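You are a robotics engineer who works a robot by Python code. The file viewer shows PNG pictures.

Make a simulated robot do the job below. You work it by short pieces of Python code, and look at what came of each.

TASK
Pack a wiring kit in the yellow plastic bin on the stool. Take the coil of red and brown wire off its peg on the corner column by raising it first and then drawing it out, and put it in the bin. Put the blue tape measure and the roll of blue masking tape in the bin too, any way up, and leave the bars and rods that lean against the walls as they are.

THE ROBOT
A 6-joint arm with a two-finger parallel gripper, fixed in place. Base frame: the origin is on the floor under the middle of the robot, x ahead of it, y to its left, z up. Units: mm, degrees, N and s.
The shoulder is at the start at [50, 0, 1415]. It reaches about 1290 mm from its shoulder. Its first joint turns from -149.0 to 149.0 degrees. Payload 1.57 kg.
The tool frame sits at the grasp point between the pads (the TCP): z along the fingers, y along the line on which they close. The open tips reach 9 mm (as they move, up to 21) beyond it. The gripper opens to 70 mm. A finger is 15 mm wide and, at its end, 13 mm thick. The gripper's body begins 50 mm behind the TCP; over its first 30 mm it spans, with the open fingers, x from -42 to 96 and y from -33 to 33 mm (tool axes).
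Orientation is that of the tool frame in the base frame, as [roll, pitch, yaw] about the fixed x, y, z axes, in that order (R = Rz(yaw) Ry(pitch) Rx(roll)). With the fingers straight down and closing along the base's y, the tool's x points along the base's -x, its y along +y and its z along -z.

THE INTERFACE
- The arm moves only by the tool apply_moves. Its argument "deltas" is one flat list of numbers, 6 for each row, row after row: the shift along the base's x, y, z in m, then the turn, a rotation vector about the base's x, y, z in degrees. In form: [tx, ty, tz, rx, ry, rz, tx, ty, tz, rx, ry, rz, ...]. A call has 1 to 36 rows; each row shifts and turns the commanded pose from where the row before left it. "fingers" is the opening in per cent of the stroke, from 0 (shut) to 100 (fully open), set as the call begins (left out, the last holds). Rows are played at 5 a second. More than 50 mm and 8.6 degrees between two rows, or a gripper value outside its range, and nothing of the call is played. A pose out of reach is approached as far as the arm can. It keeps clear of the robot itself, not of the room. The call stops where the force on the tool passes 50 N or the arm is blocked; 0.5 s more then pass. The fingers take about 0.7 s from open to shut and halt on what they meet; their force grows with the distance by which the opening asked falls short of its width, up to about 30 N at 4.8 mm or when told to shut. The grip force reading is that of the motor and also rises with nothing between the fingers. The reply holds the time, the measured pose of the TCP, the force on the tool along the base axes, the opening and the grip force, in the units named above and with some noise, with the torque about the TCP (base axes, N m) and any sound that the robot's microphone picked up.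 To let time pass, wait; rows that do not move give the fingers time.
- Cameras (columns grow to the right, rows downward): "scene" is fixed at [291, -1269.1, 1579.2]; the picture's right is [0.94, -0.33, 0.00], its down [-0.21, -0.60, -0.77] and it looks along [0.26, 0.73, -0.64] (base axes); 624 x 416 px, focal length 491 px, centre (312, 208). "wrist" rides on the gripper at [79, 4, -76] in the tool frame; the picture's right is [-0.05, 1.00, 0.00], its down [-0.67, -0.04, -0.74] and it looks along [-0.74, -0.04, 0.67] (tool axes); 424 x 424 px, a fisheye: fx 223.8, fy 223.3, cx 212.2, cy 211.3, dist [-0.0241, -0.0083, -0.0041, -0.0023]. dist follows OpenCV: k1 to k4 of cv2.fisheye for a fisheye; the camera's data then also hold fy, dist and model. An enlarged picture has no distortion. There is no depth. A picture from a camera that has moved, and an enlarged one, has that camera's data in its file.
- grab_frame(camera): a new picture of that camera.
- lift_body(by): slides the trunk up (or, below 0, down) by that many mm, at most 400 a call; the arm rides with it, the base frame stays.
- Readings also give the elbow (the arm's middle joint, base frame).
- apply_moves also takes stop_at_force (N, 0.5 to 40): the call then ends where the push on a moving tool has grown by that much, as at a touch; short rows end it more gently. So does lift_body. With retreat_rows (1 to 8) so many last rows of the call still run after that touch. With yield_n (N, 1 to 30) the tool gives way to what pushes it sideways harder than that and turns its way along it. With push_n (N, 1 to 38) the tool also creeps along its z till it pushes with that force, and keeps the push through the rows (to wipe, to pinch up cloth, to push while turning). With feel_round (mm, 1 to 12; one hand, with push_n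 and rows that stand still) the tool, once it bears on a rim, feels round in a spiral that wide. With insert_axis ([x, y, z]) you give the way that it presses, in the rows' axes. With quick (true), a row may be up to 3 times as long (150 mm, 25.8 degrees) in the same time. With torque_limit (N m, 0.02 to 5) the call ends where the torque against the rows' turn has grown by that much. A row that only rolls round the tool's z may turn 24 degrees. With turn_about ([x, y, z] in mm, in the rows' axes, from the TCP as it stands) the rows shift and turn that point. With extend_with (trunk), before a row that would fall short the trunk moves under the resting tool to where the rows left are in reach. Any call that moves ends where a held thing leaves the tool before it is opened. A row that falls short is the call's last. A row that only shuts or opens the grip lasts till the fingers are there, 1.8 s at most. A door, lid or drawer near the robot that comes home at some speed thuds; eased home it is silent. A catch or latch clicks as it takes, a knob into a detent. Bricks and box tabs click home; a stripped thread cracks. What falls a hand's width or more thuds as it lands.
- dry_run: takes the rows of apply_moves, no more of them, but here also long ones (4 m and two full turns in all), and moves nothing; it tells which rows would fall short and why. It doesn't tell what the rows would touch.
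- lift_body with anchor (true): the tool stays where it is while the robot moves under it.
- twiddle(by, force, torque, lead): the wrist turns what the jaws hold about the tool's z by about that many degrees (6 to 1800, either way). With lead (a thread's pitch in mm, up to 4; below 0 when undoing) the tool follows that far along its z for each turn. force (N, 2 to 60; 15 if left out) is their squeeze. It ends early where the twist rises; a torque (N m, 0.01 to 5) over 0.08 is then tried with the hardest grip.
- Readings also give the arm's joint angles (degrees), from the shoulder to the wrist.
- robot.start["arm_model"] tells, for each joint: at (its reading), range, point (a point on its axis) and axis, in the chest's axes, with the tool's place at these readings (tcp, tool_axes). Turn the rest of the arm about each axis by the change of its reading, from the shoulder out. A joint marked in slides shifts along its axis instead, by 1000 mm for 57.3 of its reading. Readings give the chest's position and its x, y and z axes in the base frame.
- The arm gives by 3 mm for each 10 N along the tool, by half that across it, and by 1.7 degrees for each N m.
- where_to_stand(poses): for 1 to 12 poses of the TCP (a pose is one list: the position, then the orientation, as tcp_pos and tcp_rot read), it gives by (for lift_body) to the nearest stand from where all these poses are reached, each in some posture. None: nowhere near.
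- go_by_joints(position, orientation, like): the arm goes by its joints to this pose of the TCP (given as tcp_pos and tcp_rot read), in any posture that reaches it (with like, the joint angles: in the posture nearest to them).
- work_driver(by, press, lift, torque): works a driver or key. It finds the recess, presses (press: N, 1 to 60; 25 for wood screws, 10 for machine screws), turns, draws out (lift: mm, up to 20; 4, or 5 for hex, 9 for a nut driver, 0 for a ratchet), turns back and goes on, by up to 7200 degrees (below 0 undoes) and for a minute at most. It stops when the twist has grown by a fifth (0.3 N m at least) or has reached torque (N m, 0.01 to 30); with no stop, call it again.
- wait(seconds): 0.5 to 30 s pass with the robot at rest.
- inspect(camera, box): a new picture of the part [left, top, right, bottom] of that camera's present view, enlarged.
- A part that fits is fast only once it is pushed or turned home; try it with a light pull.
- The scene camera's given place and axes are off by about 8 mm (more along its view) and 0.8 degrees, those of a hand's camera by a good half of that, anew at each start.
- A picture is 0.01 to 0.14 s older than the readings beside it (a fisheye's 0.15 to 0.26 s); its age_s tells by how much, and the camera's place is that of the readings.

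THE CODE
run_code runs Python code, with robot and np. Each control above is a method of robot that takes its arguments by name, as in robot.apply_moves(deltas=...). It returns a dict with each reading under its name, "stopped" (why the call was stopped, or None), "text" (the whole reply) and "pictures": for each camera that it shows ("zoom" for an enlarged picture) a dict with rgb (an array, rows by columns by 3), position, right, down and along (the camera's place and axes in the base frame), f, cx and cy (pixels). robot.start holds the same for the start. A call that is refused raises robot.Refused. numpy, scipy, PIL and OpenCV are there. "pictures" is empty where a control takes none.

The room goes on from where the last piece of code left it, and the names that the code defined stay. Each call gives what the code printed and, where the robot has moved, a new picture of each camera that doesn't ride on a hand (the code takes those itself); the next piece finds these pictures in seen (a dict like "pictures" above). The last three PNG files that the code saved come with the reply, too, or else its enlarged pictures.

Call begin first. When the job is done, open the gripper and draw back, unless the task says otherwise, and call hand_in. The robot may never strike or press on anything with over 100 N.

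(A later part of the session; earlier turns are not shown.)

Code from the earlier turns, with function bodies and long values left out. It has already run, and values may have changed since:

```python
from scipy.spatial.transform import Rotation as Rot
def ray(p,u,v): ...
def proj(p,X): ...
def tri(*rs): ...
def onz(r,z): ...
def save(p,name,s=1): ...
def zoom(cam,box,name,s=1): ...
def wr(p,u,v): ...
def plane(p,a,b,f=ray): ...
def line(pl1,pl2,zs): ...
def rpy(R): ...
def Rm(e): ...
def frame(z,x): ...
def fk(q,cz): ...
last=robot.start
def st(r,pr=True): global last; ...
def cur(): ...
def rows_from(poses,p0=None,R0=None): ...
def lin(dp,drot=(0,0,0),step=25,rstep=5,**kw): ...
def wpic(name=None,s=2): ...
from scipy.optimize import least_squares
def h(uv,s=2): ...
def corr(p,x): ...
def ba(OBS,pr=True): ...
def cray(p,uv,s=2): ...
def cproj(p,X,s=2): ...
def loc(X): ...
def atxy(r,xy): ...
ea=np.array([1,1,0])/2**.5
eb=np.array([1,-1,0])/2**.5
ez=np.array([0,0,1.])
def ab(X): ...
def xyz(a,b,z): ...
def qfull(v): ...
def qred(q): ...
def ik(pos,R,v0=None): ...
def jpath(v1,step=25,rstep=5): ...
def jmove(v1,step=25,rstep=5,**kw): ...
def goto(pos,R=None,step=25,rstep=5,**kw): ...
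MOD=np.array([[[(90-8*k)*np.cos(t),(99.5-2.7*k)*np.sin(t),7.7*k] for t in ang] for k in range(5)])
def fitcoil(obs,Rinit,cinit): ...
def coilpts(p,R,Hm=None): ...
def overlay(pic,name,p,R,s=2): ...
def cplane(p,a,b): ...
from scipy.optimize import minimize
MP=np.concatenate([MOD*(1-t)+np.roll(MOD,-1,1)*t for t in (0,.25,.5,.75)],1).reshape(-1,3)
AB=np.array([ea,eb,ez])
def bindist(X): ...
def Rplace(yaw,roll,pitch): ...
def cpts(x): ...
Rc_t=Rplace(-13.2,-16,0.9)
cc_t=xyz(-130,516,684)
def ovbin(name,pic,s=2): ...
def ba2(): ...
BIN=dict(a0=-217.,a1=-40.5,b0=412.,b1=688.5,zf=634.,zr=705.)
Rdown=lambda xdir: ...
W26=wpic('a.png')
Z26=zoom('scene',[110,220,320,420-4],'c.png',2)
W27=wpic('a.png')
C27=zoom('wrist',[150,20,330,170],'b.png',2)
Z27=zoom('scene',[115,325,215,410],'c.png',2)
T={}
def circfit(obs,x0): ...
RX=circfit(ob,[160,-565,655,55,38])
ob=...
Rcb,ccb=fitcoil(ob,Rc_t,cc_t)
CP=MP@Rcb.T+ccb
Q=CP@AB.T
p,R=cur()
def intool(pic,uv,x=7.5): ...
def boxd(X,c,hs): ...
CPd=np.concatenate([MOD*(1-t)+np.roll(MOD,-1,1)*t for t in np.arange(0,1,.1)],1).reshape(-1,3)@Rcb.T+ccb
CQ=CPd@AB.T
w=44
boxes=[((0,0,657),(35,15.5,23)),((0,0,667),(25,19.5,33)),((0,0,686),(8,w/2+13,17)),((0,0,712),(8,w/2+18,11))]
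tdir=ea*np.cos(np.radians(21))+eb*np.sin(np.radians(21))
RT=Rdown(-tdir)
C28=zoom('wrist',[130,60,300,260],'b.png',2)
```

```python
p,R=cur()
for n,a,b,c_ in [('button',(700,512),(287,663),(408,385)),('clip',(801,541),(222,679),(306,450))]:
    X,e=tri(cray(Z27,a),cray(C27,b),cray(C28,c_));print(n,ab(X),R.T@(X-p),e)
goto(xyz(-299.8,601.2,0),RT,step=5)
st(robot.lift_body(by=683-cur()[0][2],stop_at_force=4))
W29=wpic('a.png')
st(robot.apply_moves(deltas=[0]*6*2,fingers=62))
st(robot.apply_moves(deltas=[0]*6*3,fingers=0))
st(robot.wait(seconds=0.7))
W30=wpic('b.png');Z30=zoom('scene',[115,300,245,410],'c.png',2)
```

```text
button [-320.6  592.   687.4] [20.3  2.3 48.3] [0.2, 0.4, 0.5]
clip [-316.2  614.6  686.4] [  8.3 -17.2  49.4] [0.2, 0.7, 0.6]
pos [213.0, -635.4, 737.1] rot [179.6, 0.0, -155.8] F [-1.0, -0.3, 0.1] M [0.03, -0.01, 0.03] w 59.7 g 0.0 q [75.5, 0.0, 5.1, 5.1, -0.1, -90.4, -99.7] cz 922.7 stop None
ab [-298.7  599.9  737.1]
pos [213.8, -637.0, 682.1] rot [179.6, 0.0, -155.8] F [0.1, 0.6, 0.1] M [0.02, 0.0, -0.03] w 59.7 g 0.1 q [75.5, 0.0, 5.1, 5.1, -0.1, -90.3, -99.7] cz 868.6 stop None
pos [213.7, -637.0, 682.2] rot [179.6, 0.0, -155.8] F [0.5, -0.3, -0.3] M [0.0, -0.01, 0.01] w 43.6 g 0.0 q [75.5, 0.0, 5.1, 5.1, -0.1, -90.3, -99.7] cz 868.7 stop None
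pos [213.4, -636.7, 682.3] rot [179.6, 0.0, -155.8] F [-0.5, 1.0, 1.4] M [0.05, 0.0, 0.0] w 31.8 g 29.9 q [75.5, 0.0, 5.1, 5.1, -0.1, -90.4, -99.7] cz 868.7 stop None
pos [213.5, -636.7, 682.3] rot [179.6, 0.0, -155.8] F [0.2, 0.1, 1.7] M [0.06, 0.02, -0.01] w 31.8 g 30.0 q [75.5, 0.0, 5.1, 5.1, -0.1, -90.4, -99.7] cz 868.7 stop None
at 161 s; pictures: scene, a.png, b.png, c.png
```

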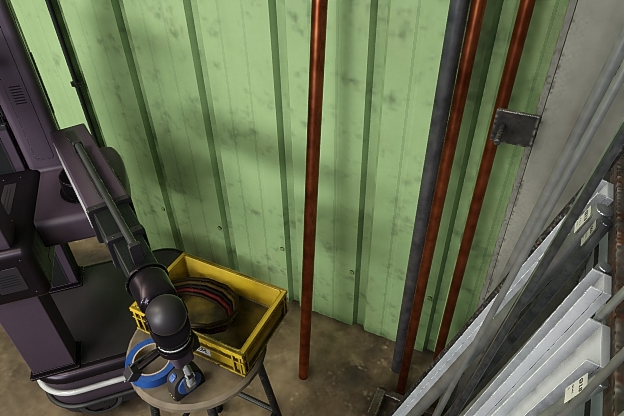

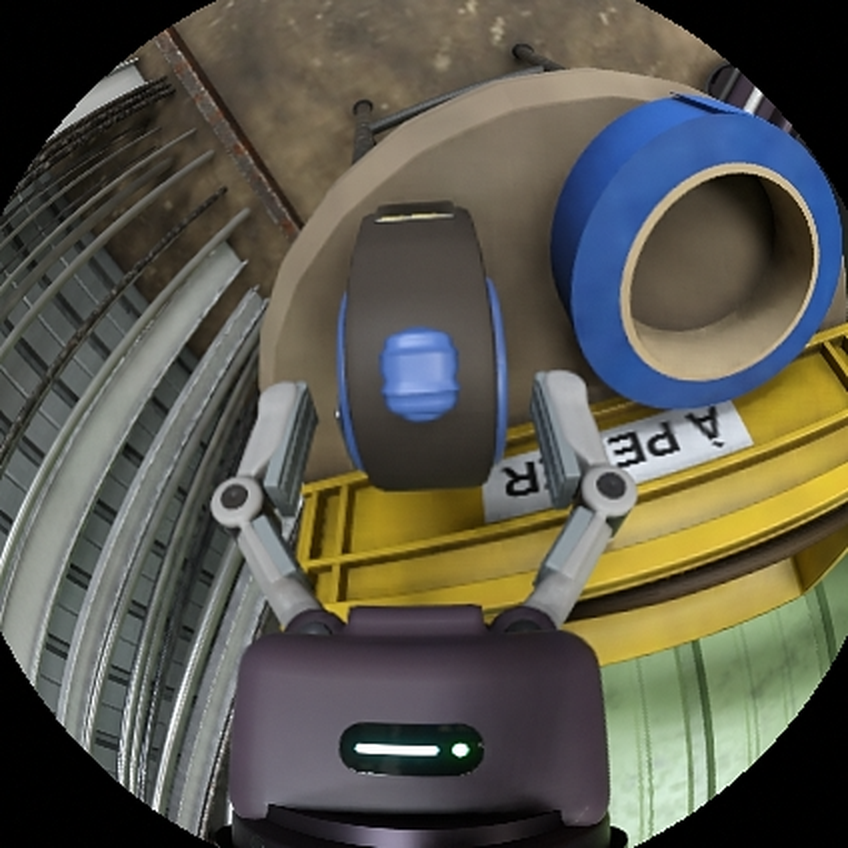

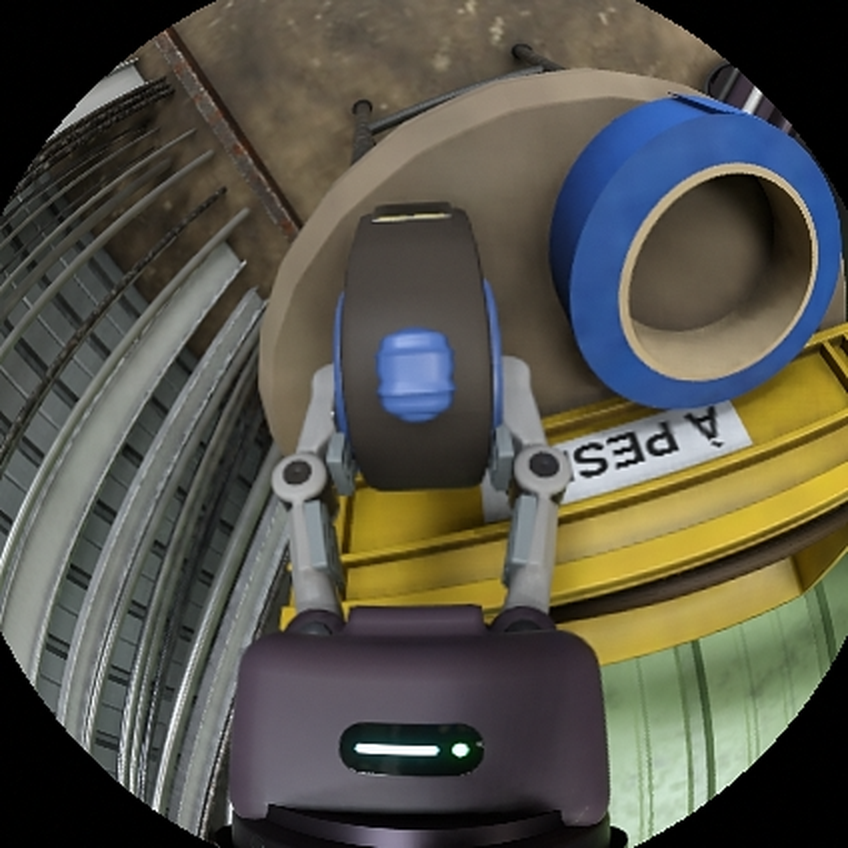

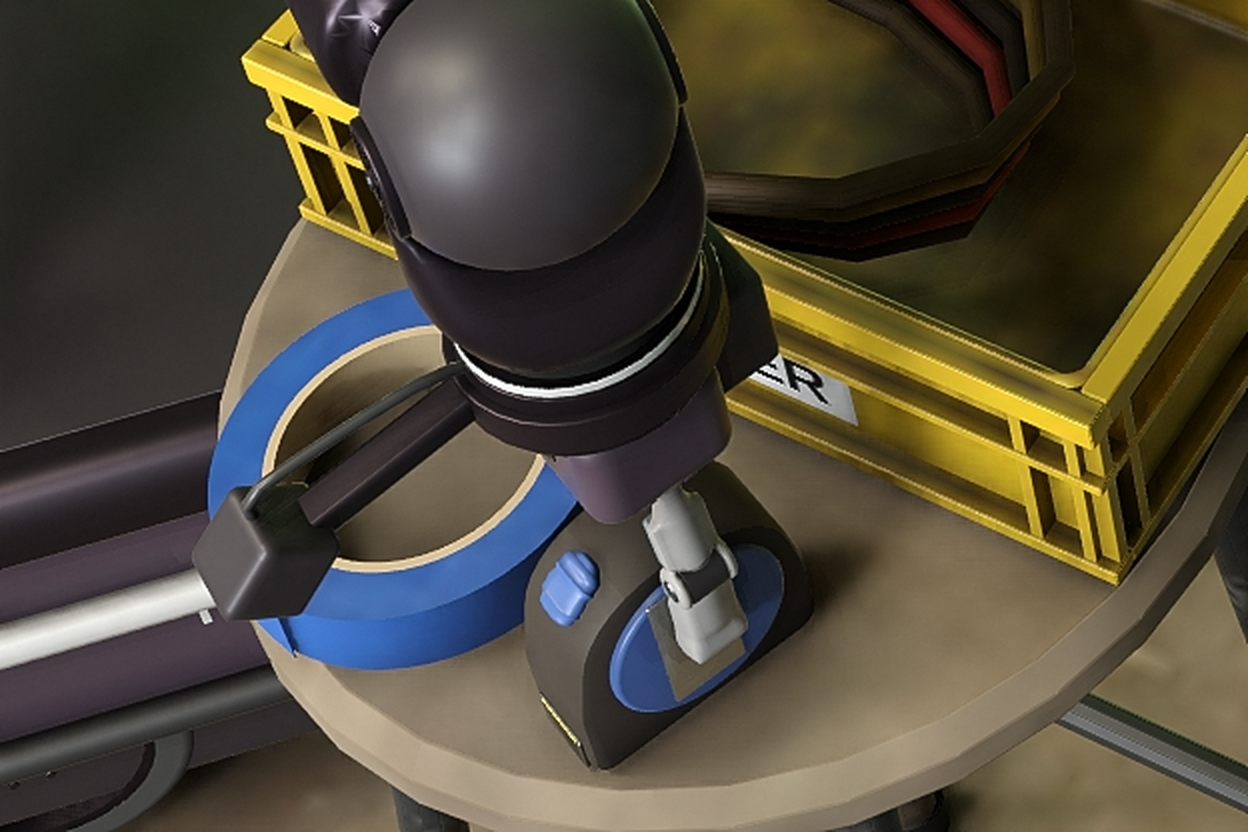

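```python
st(robot.lift_body(by=110))
st(robot.wait(seconds=.6))
tdir=ea*np.cos(np.radians(5))+eb*np.sin(np.radians(5));RT2=Rdown(-tdir)
goto(xyz(-85,644,0),RT2,step=15,rstep=3)
goto(xyz(-85,644,0),RT2,step=15,rstep=3)
st(robot.lift_body(by=762-cur()[0][2],stop_at_force=3))
W31=wpic('a.png');ovbin('a.png',W31);Z31=zoom('scene',[170,230,320,380],'c.png',2);ovbin('c.png',Z31)
```

```text
pos [214.8, -636.0, 794.7] rot [179.6, 0.0, -155.8] F [-0.1, 0.2, -1.5] M [-0.01, -0.03, -0.01] w 31.8 g 29.9 q [75.5, 0.0, 5.1, 5.1, 0.0, -90.4, -99.7] cz 979.1 stop None
pos [215.0, -636.4, 792.5] rot [179.6, 0.0, -155.8] F [0.2, -0.2, -2.9] M [0.02, 0.01, -0.02] w 31.8 g 30.1 q [75.5, 0.0, 5.1, 5.1, 0.0, -90.4, -99.7] cz 978.0 stop None
pos [394.2, -515.1, 792.7] rot [179.9, 0.2, -140.7] F [0.2, -0.9, -3.0] M [-0.01, 0.03, -0.02] w 31.8 g 30.4 q [56.2, 0.0, 4.0, 4.0, 0.1, -90.1, -95.7] cz 978.3 stop None
ab [-85.5 643.  792.7]
pos [395.5, -515.4, 791.8] rot [-179.8, -0.3, -139.7] F [-0.7, 0.0, -2.2] M [-0.02, -0.02, 0.02] w 31.8 g 30.0 q [56.1, 0.0, 4.0, 4.0, -0.3, -89.8, -96.5] cz 978.3 stop None
ab [-84.8 644.1 791.8]
pos [395.6, -517.0, 762.3] rot [-179.8, -0.3, -139.7] F [0.2, -0.3, -2.6] M [0.04, -0.04, -0.01] w 31.8 g 29.8 q [56.1, 0.0, 4.0, 4.0, -0.3, -89.8, -96.6] cz 949.8 stop None
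at 170 s; pictures: scene, a.png, c.png
```

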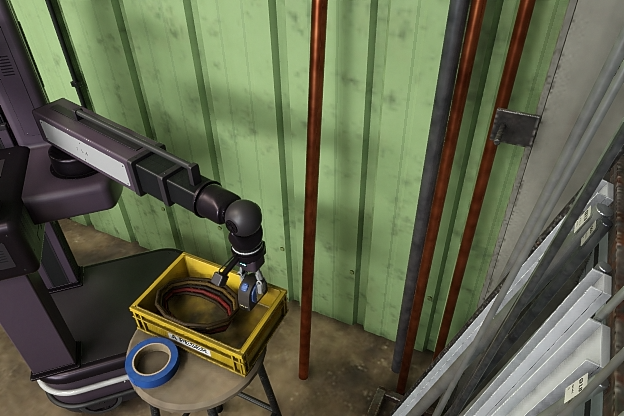

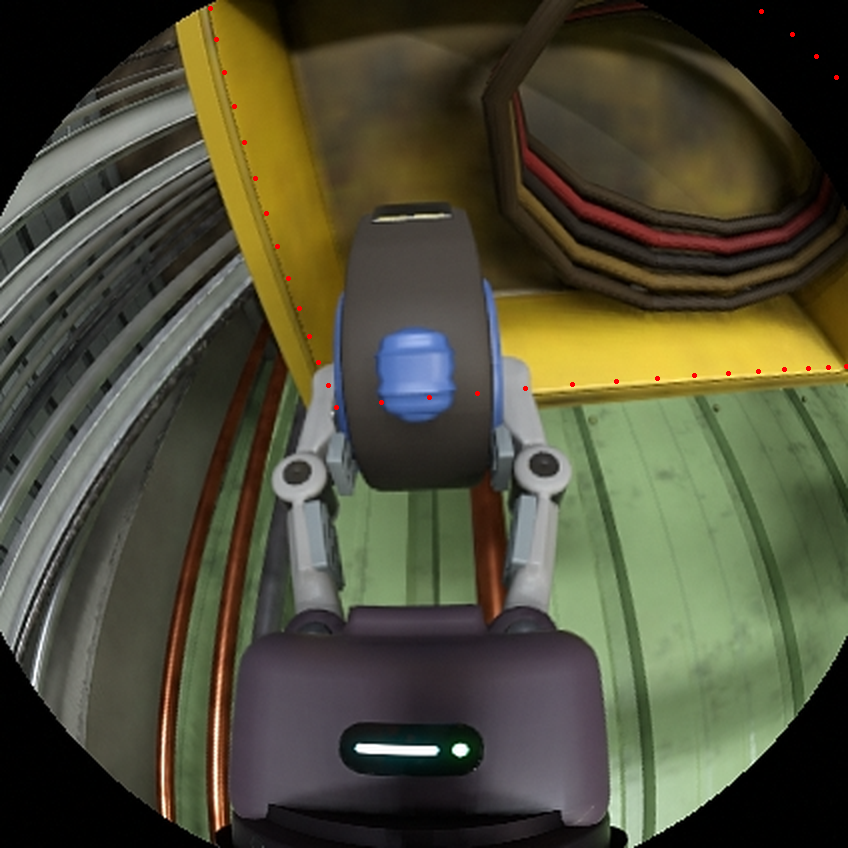

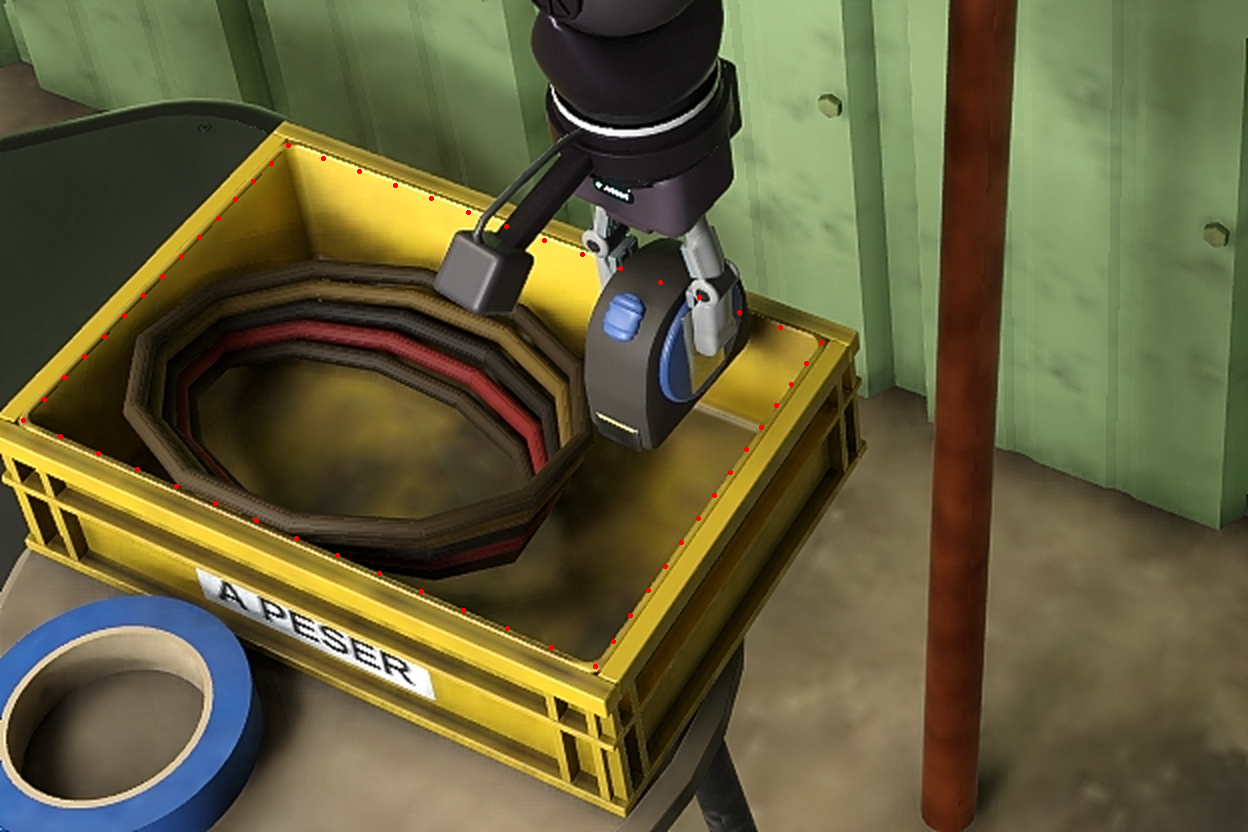

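```python
st(robot.lift_body(by=695-cur()[0][2],stop_at_force=3))
W32=wpic('a.png')
if not last['stopped']:
    st(robot.lift_body(by=-16,stop_at_force=3))
print(ab(cur()[0]))
st(robot.wait(seconds=1));print(last['text'].split('\n')[4])
W33=wpic('b.png');Z33=zoom('scene',[170,230,320,380],'c.png',2)
```

```text
pos [395.5, -516.7, 695.1] rot [-179.8, -0.3, -139.7] F [-0.4, 0.7, -2.1] M [0.01, -0.02, -0.02] w 31.8 g 29.6 q [56.1, 0.0, 4.0, 4.0, -0.3, -89.8, -96.6] cz 882.9 stop None
pos [394.9, -514.8, 688.9] rot [-179.8, -0.3, -139.7] F [-0.2, -0.5, -2.3] M [-0.01, -0.03, 0.03] w 31.8 g 29.9 q [56.1, 0.0, 4.0, 4.0, -0.3, -89.8, -96.6] cz 873.4 stop the force on the tool changed by as much as was asked; the commanded pose is now the measured one
[-84.8 643.3 688.9]
pos [395.2, -515.1, 688.8] rot [-179.8, -0.3, -139.7] F [0.2, -0.2, -1.7] M [-0.02, -0.03, 0.02] w 31.8 g 29.7 q [56.1, 0.0, 4.0, 4.0, -0.3, -89.8, -96.6] cz 873.7 stop None
mean force: [0.01, 0.02, -2.87]
at 178 s; pictures: scene, a.png, b.png, c.png
```

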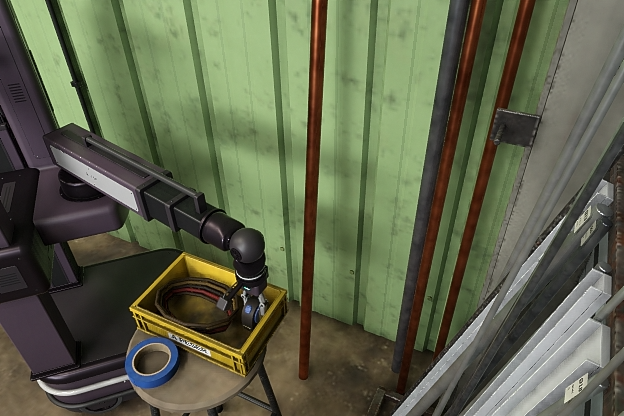

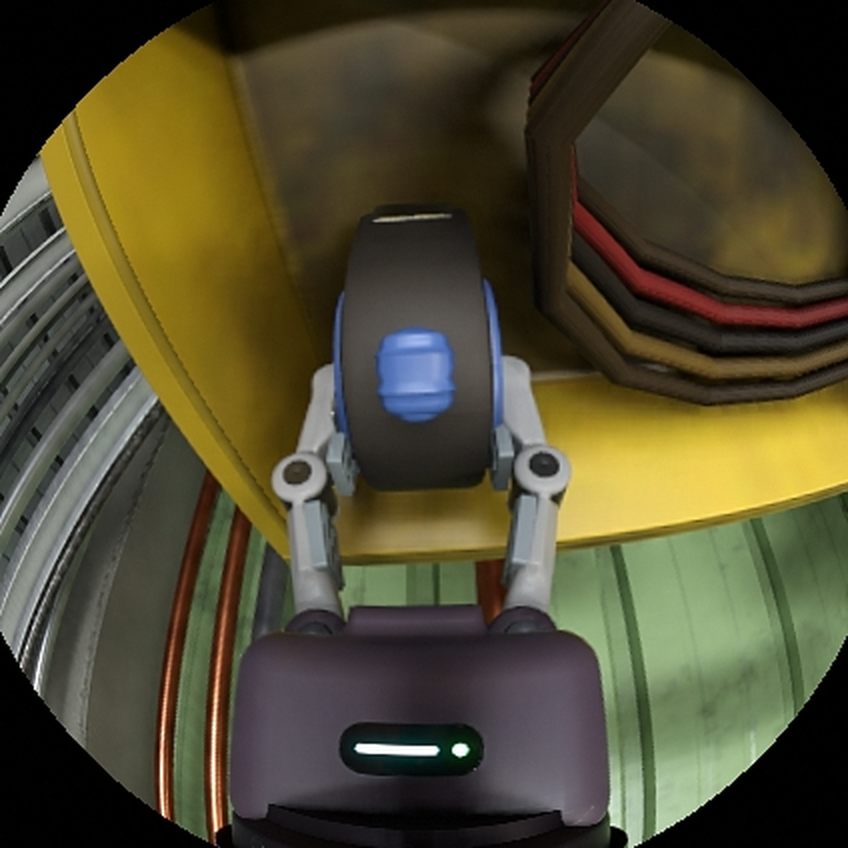

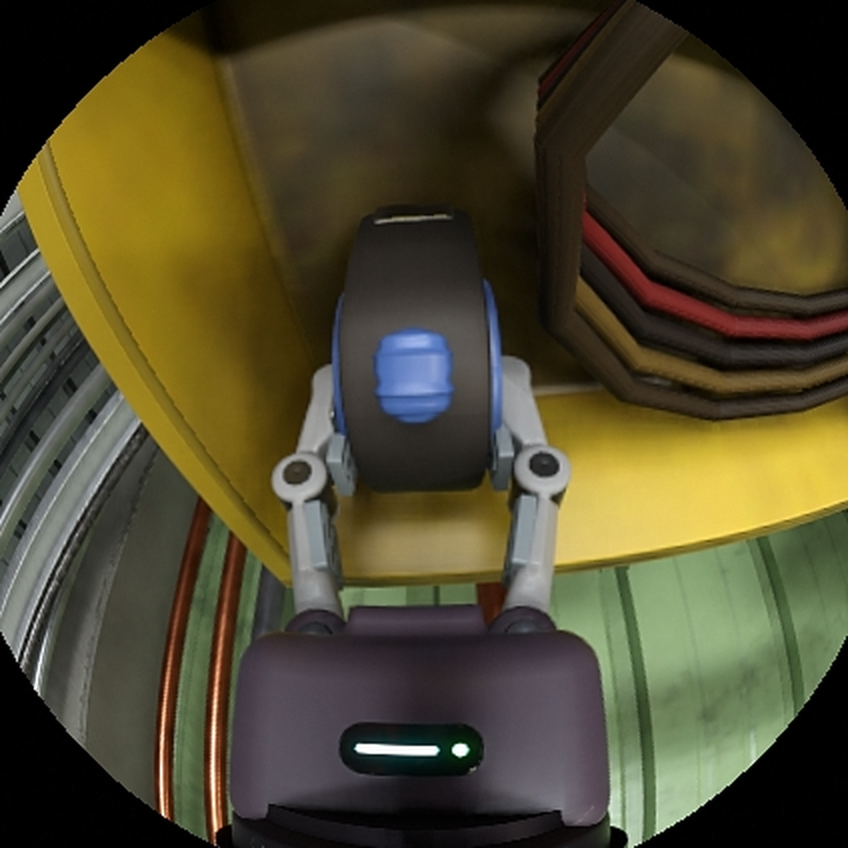

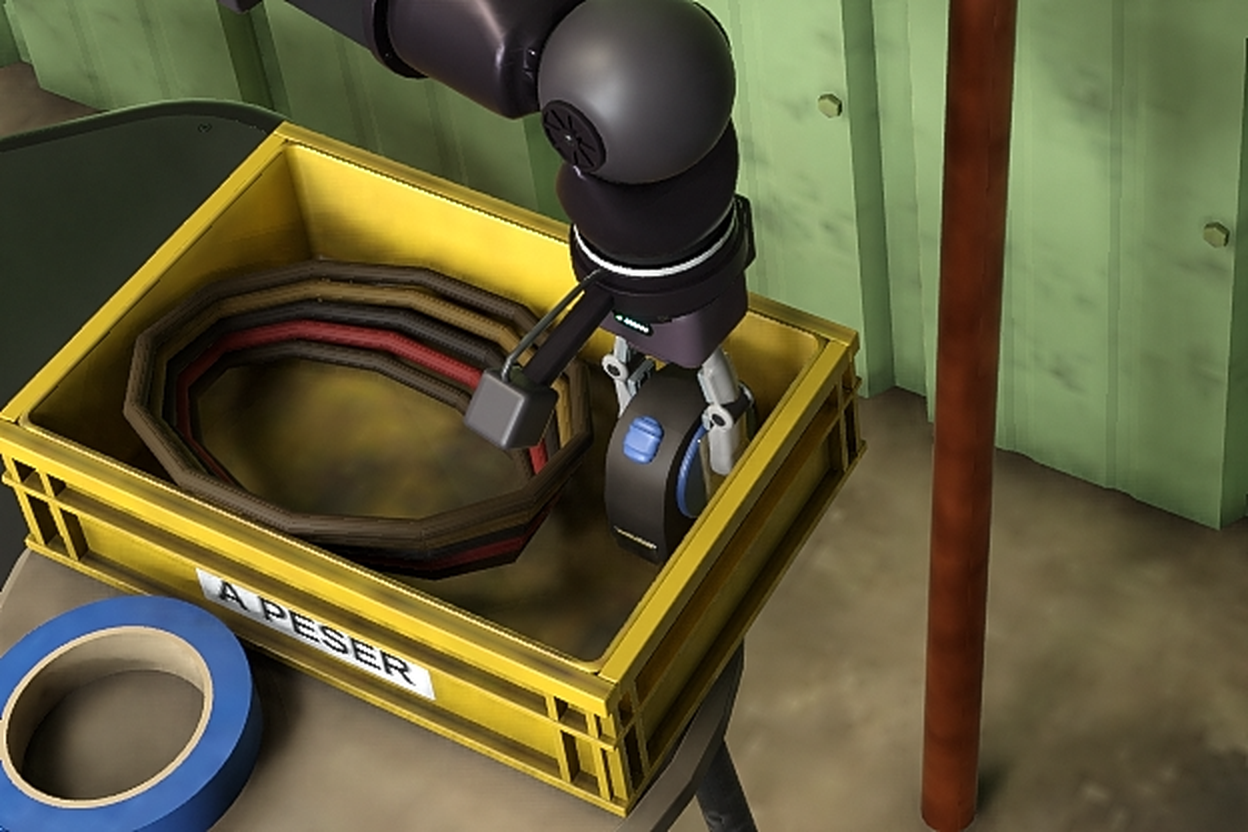

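```python
st(robot.lift_body(by=-2.5));st(robot.wait(seconds=.8));print(last['text'].split('\n')[4])
if last['ft_force'][2]<-1.8:
    st(robot.lift_body(by=-1.5));st(robot.wait(seconds=.8));print(last['text'].split('\n')[4])
st(robot.apply_moves(deltas=[0]*6*3,fingers=62))
W34=wpic('a.png')
st(robot.lift_body(by=45,stop_at_force=3))
st(robot.lift_body(by=70))
W35=wpic('b.png');Z35=zoom('scene',[120,230,320,400],'c.png',2)
```

```text
pos [394.2, -516.3, 686.6] rot [-179.6, -0.3, -139.6] F [1.0, 0.2, 14.2] M [-0.07, -0.03, 0.03] w 31.8 g 30.0 q [56.1, 0.0, 4.0, 4.0, -0.3, -89.6, -96.6] cz 872.2 stop None
pos [394.2, -516.3, 686.6] rot [-179.6, -0.3, -139.6] F [1.7, -0.7, 19.4] M [-0.04, -0.01, -0.04] w 31.8 g 30.0 q [56.1, 0.0, 4.0, 4.0, -0.3, -89.6, -96.6] cz 872.0 stop None
mean force: [1.01, -0.39, 16.46]
pos [394.1, -516.5, 686.2] rot [-179.9, -0.2, -139.7] F [0.0, -0.3, -0.5] M [0.01, 0.04, 0.0] w 43.3 g 0.0 q [56.2, 0.0, 4.0, 4.0, -0.3, -89.8, -96.6] cz 872.4 stop None
pos [395.2, -516.4, 730.1] rot [-179.9, -0.2, -139.7] F [0.2, 0.3, -0.1] M [0.02, 0.01, -0.02] w 43.3 g 0.2 q [56.1, 0.0, 4.0, 4.0, -0.3, -89.8, -96.6] cz 916.7 stop None
pos [394.8, -516.0, 802.0] rot [-179.9, -0.2, -139.7] F [-0.8, 0.2, 0.2] M [0.01, -0.04, 0.0] w 43.3 g 0.2 q [56.2, 0.0, 4.0, 4.0, -0.3, -89.8, -96.6] cz 987.4 stop None
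at 187 s; pictures: scene, a.png, b.png, c.png
```

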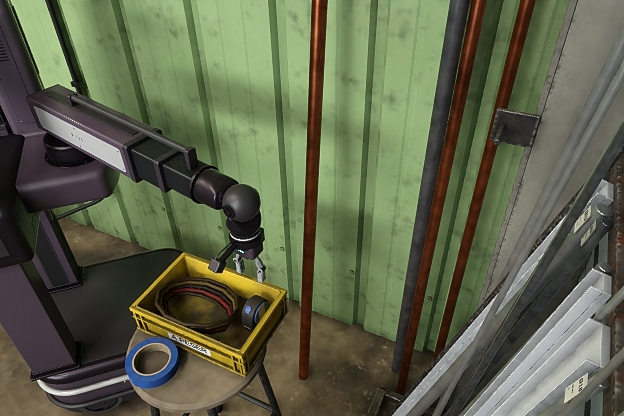

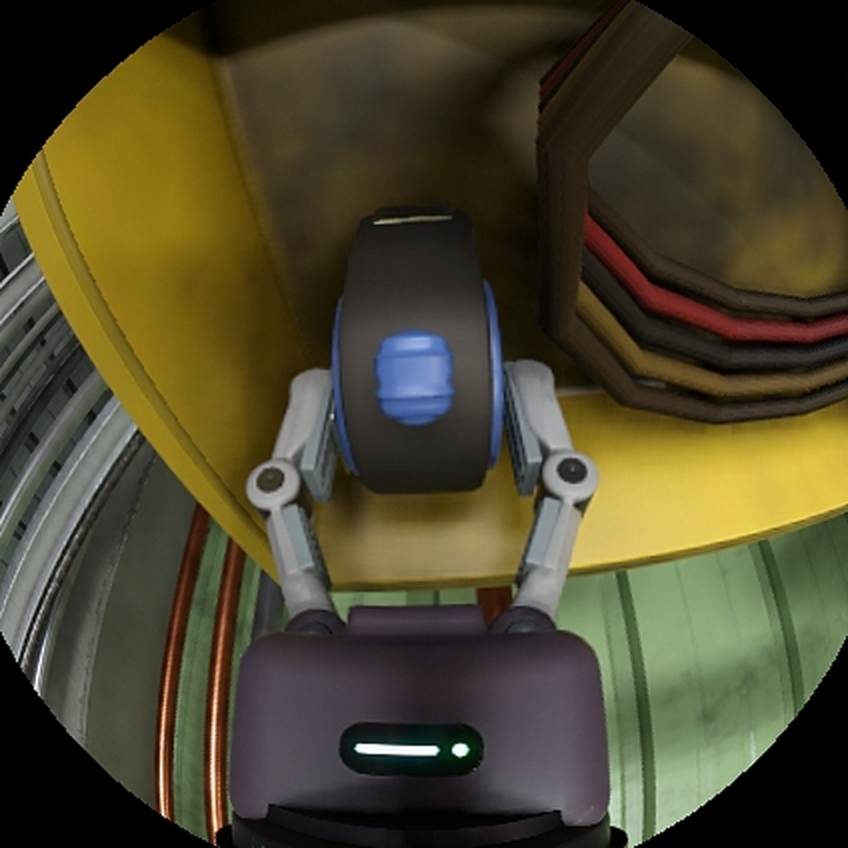

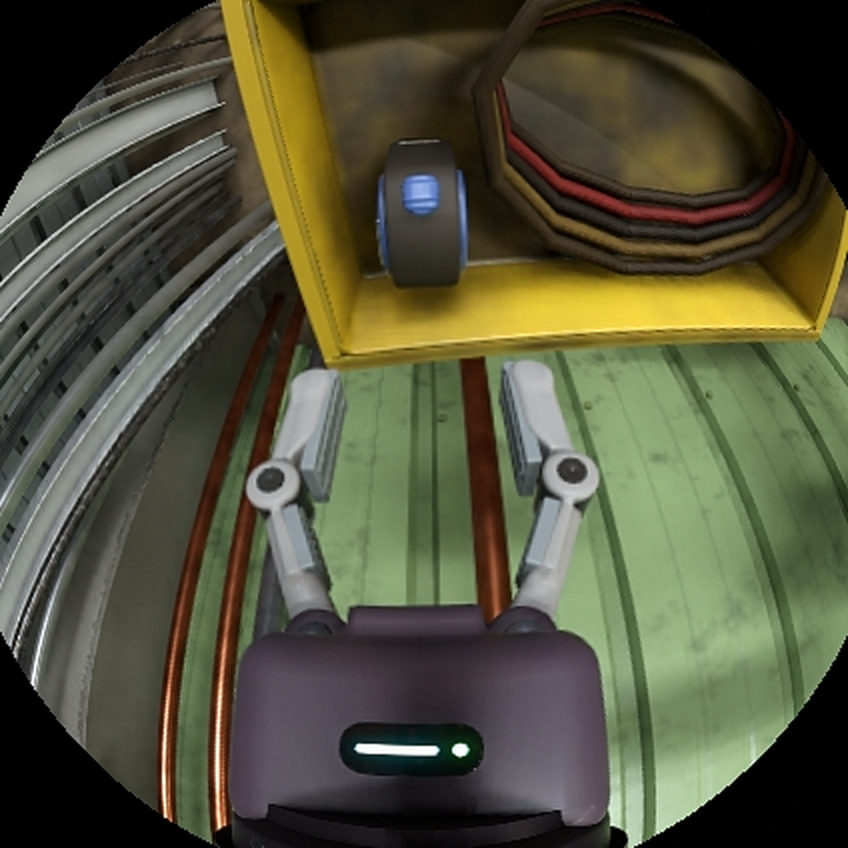

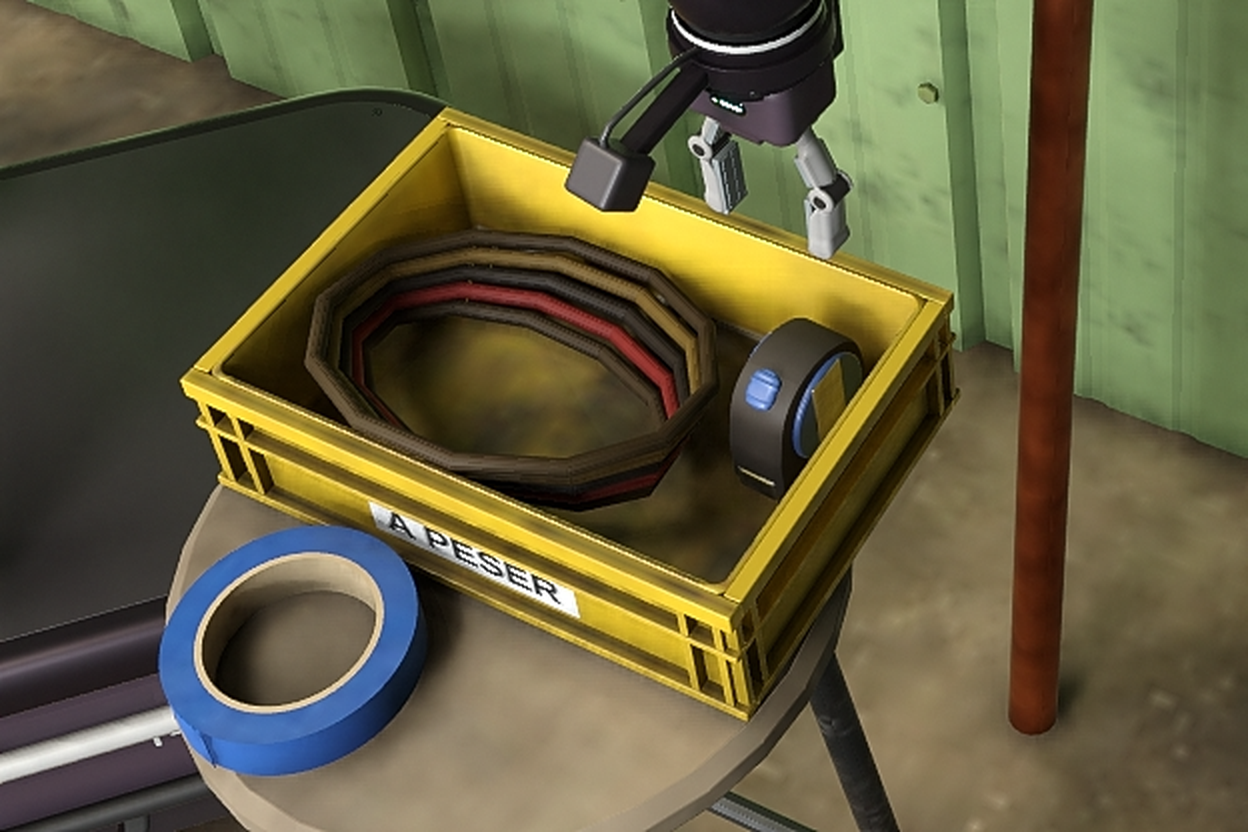

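```python
def rollR(x): return Rot.from_rotvec(np.radians(x[3])*ea+np.radians(x[4])*eb).as_matrix()
def rolld(x,X):
    L=(X-xyz(*x[:3]))@rollR(x);q=np.stack([np.hypot(L[:,0],L[:,1])-55,np.abs(L[:,2])-12.5],1)
    return np.linalg.norm(np.maximum(q,0),axis=1)+np.minimum(q.max(1),0)
def rolllow(x):
    n=rollR(x)[:,2];return x[2]-12.5*n[2]-55*np.sqrt(max(1e-9,1-n[2]**2))
for x0 in ([-135,515,700,0,0],[-135,515,700,0,-17],[-135,515,700,0,17],[-135,515,700,15,-10],[-135,515,700,-15,-10]):
    s=minimize(lambda x:x[2],x0,constraints={'type':'ineq','fun':lambda x:np.r_[rolld(x,CPd)-4.5,rolllow(x)-634]},method='SLSQP')
    print(s.x,rolllow(s.x),2*s.x[2]-rolllow(s.x),s.success,ab(rollR(s.x)[:,2]).round(2).tolist())
print(ab(-Rcb[:,2]).round(2).tolist(),ab(Rcb[:,1]).round(2).tolist(),ab(ccb+31*Rcb[:,2]))
goto(xyz(-290.3,549,0),Rdown(-ea),step=20,fingers=55)
st(robot.lift_body(by=705-cur()[0][2]))
W36=wpic('a.png');C36=zoom('wrist',[150,50,360,260],'b.png',2)
```

```text
[-2.7e+11 -2.6e+11 -1.3e+11  1.2e+11 -1.2e+11] -127966275909.40314 -127966275931.18881 False [0.02, 0.02, -1.0]
[-195.2  487.2  646.5    0.    -0. ] 634.0000000000334 659.0034784996803 True [0.0, 0.0, 1.0]
[-168.1  510.7  646.5   -0.     0. ] 634.0 659.0034785016587 True [-0.0, -0.0, 1.0]
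[-1.7e+08  7.0e+08 -6.1e+08 -3.5e+08  9.2e+08] -605709042.8979433 -605709067.8940015 False [-0.0, -0.0, -1.0]
[-168.4  504.5  646.5   -0.    -0. ] 634.000000000004 659.0034784948081 True [0.0, -0.0, 1.0]
[0.29, 0.03, 0.96] [0.22, -0.97, -0.04] [-140.4  513.9  656. ]
pos [184.1, -596.1, 800.4] rot [-179.9, 0.1, -134.8] F [-1.1, -0.1, -0.2] M [-0.02, -0.01, -0.01] w 38.4 g 0.0 q [77.4, 0.0, 3.7, 3.7, 0.1, -90.0, -122.5] cz 987.5 stop None
ab [-291.3  551.7  800.4]
pos [182.5, -594.3, 705.7] rot [-179.9, 0.1, -134.8] F [-0.5, -0.6, 0.0] M [0.01, 0.01, 0.02] w 38.4 g 0.0 q [77.4, 0.0, 3.7, 3.7, 0.1, -90.0, -122.5] cz 892.5 stop None
at 192 s; pictures: scene, a.png, b.png
```

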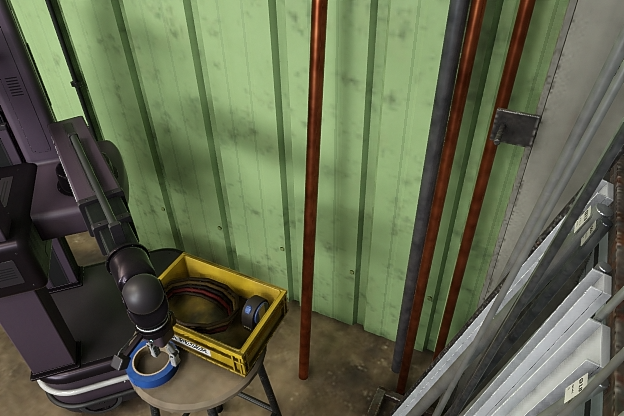

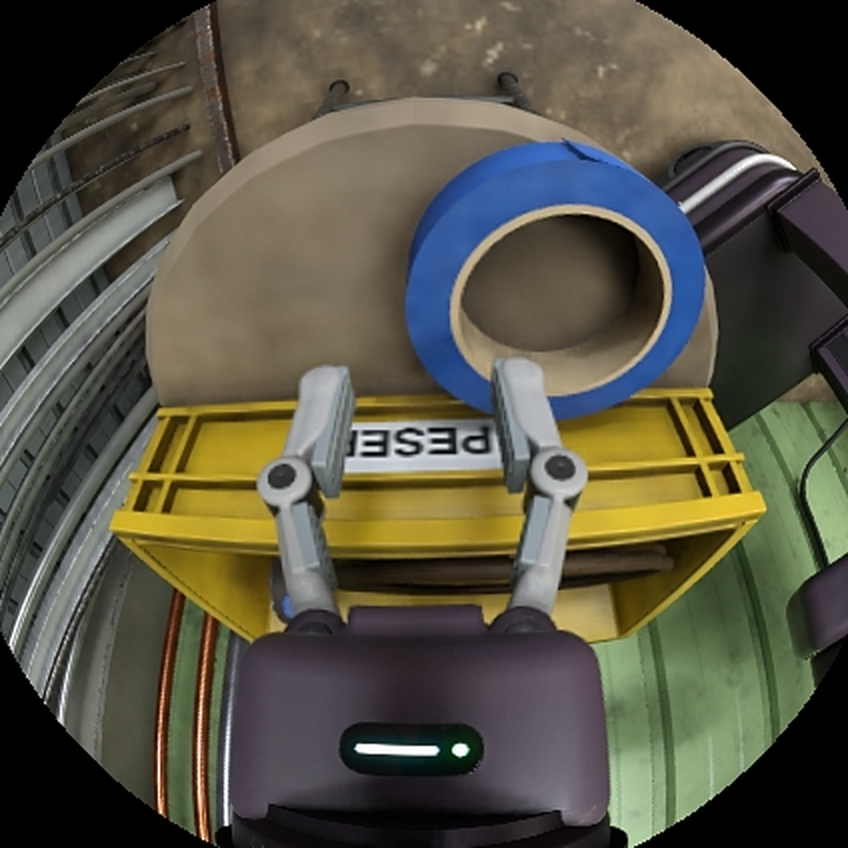

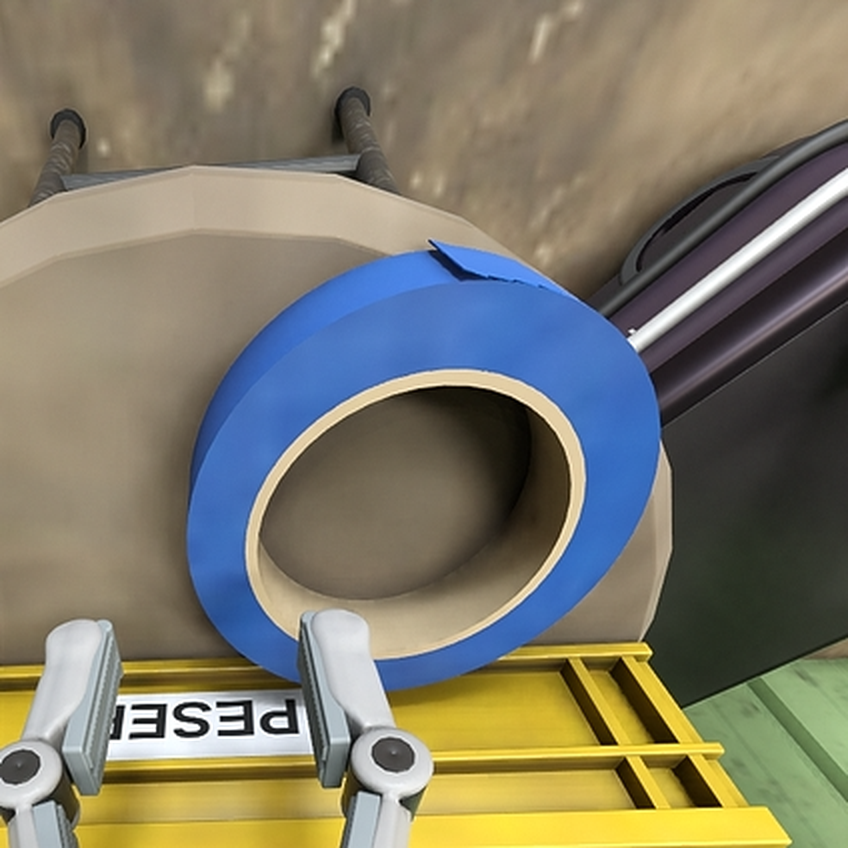

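```python
ob=[(Z27,uv,0) for uv in [(233,395),(300,522),(430,557),(600,502),(725,375),(560,123),(400,160),(290,255)]]+[(Z27,uv,1) for uv in [(317,385),(450,483),(600,410),(667,290),(540,187),(400,228)]]
ob2=[(C36,uv,0) for uv in [(187,550),(230,640),(450,682),(600,580),(661,420),(600,312),(450,281),(260,380)]]+[(C36,uv,1) for uv in [(260,535),(330,425),(450,385),(550,420),(570,480),(500,610)]]
RX=circfit(ob+ob2,RX)
g=ab(RX[:3])+[0,46.3,0]
goto(xyz(g[0],g[1],0),Rdown(-ea),step=5)
st(robot.lift_body(by=655-cur()[0][2],stop_at_force=4));print(ab(cur()[0]))
W37=wpic('a.png')
```

```text
[-289.5  500.9  652.8] [55.5 37.8] [-0.6 -0.1  0.4 -0.1  0.9 -0.4 -0.  -1.5 -0.5  0.5 -1.8  0.8 -0.2  0.4
 -0.  -1.   1.7 -0.1  0.2  0.4  0.4 -0.1 -0.5  0.6  0.2  0.6 -0.3  0.1]
pos [183.6, -591.9, 706.5] rot [-179.9, 0.1, -134.8] F [1.0, 0.4, -0.8] M [0.0, 0.02, -0.01] w 38.4 g 0.1 q [77.4, 0.0, 3.6, 3.6, 0.1, -90.0, -122.4] cz 892.5 stop None
ab [-288.7  548.4  706.5]
pos [182.7, -592.7, 654.9] rot [-179.9, 0.1, -134.8] F [0.8, -0.2, -0.1] M [-0.01, -0.02, 0.02] w 38.4 g 0.1 q [77.4, 0.0, 3.6, 3.6, 0.1, -90.0, -122.4] cz 840.6 stop None
[-289.9  548.3  654.9]
at 197 s; pictures: scene, a.png
```

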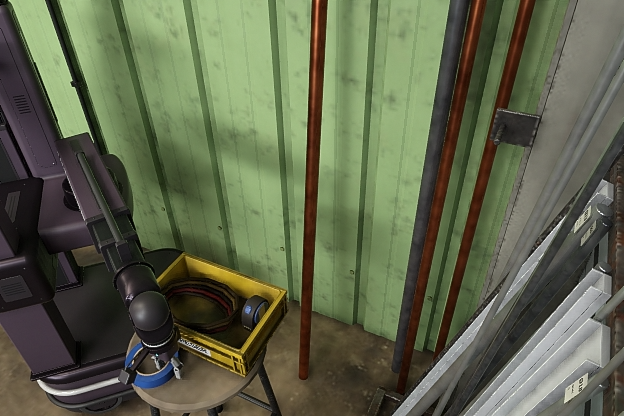

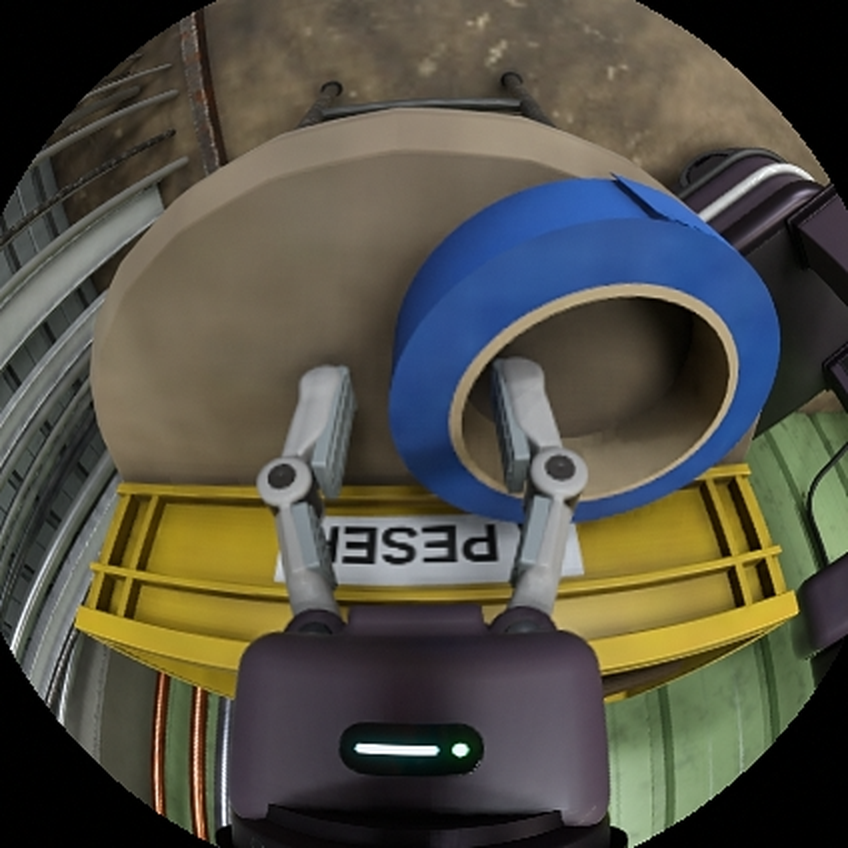

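```python
st(robot.apply_moves(deltas=[0]*6*2,fingers=36))
st(robot.apply_moves(deltas=[0]*6*3,fingers=0))
p,R=cur();RHc=R.T@(np.r_[RX[:2],RX[2]-12.5]-p);RHn=R.T@ez;print(RHc)
st(robot.lift_body(by=20,stop_at_force=8))
st(robot.lift_body(by=100))
st(robot.wait(seconds=.6))
W38=wpic('a.png');Z38=zoom('scene',[90,230,320,400],'c.png',2)
def drop(a,b,ra,rb):
    for z in np.arange(730,640,-.5):
        x=[a,b,z,ra,rb]
        if rolld(x,CPd).min()<4.5 or rolllow(x)<634: return z+.5
    return 640
for ra,rb in [(0,0),(0,-8),(0,8),(2,17),(-2,17),(2,-17),(0,25),(0,12)]:
    best=min((drop(a,b,ra,rb),a,b) for a in range(-150,-120,2) for b in range(505,525,3))
    print(ra,rb,ab(rollR([0,0,0,ra,rb])[:,2]).round(2).tolist(),best)
```

```text
pos [183.1, -593.0, 655.0] rot [-179.7, -0.3, -134.9] F [-0.3, 0.5, -0.5] M [-0.02, -0.03, 0.01] w 25.5 g 0.2 q [77.3, 0.0, 3.6, 3.6, -0.1, -89.5, -122.3] cz 840.7 stop None
pos [182.9, -593.0, 655.0] rot [-179.7, -0.3, -134.9] F [-1.1, 0.4, -0.5] M [0.03, -0.01, 0.06] w 18.4 g 30.5 q [77.3, 0.0, 3.6, 3.6, -0.1, -89.6, -122.4] cz 840.7 stop None
[-0.6 47.8 14.5]
pos [183.5, -593.3, 674.4] rot [-179.7, -0.3, -134.9] F [0.3, -0.6, -0.1] M [0.0, -0.01, -0.01] w 19.9 g 0.0 q [77.3, 0.0, 3.6, 3.6, -0.1, -89.6, -122.3] cz 859.8 stop None
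pos [183.8, -592.0, 683.9] rot [-179.7, -0.3, -134.9] F [0.2, -1.1, 0.7] M [0.03, 0.0, -0.02] w 0.0 g 24.1 q [77.3, 0.0, 3.6, 3.6, -0.1, -89.6, -122.3] cz 868.4 stop the held thing left the tool; the commanded pose is now the measured one
pos [183.1, -592.7, 682.8] rot [-179.7, -0.3, -134.9] F [-0.3, -0.6, 0.0] M [0.04, -0.02, -0.03] w 0.0 g 24.6 q [77.3, 0.0, 3.6, 3.6, -0.1, -89.6, -122.3] cz 870.5 stop None
0 0 [0.0, 0.0, 1.0] (np.float64(660.5), -134, 511)
0 -8 [0.14, 0.0, 0.99] (np.float64(664.5), -134, 514)
0 8 [-0.14, 0.0, 0.99] (np.float64(654.5), -130, 505)
2 17 [-0.29, 0.03, 0.96] (np.float64(662.5), -134, 517)
-2 17 [-0.29, -0.03, 0.96] (np.float64(662.5), -134, 517)
2 -17 [0.29, 0.03, 0.96] (np.float64(671.5), -132, 514)
0 25 [-0.42, 0.0, 0.91] (np.float64(669.0), -134, 514)
0 12 [-0.21, 0.0, 0.98] (np.float64(658.0), -134, 517)
at 203 s; pictures: scene, a.png, c.png
```

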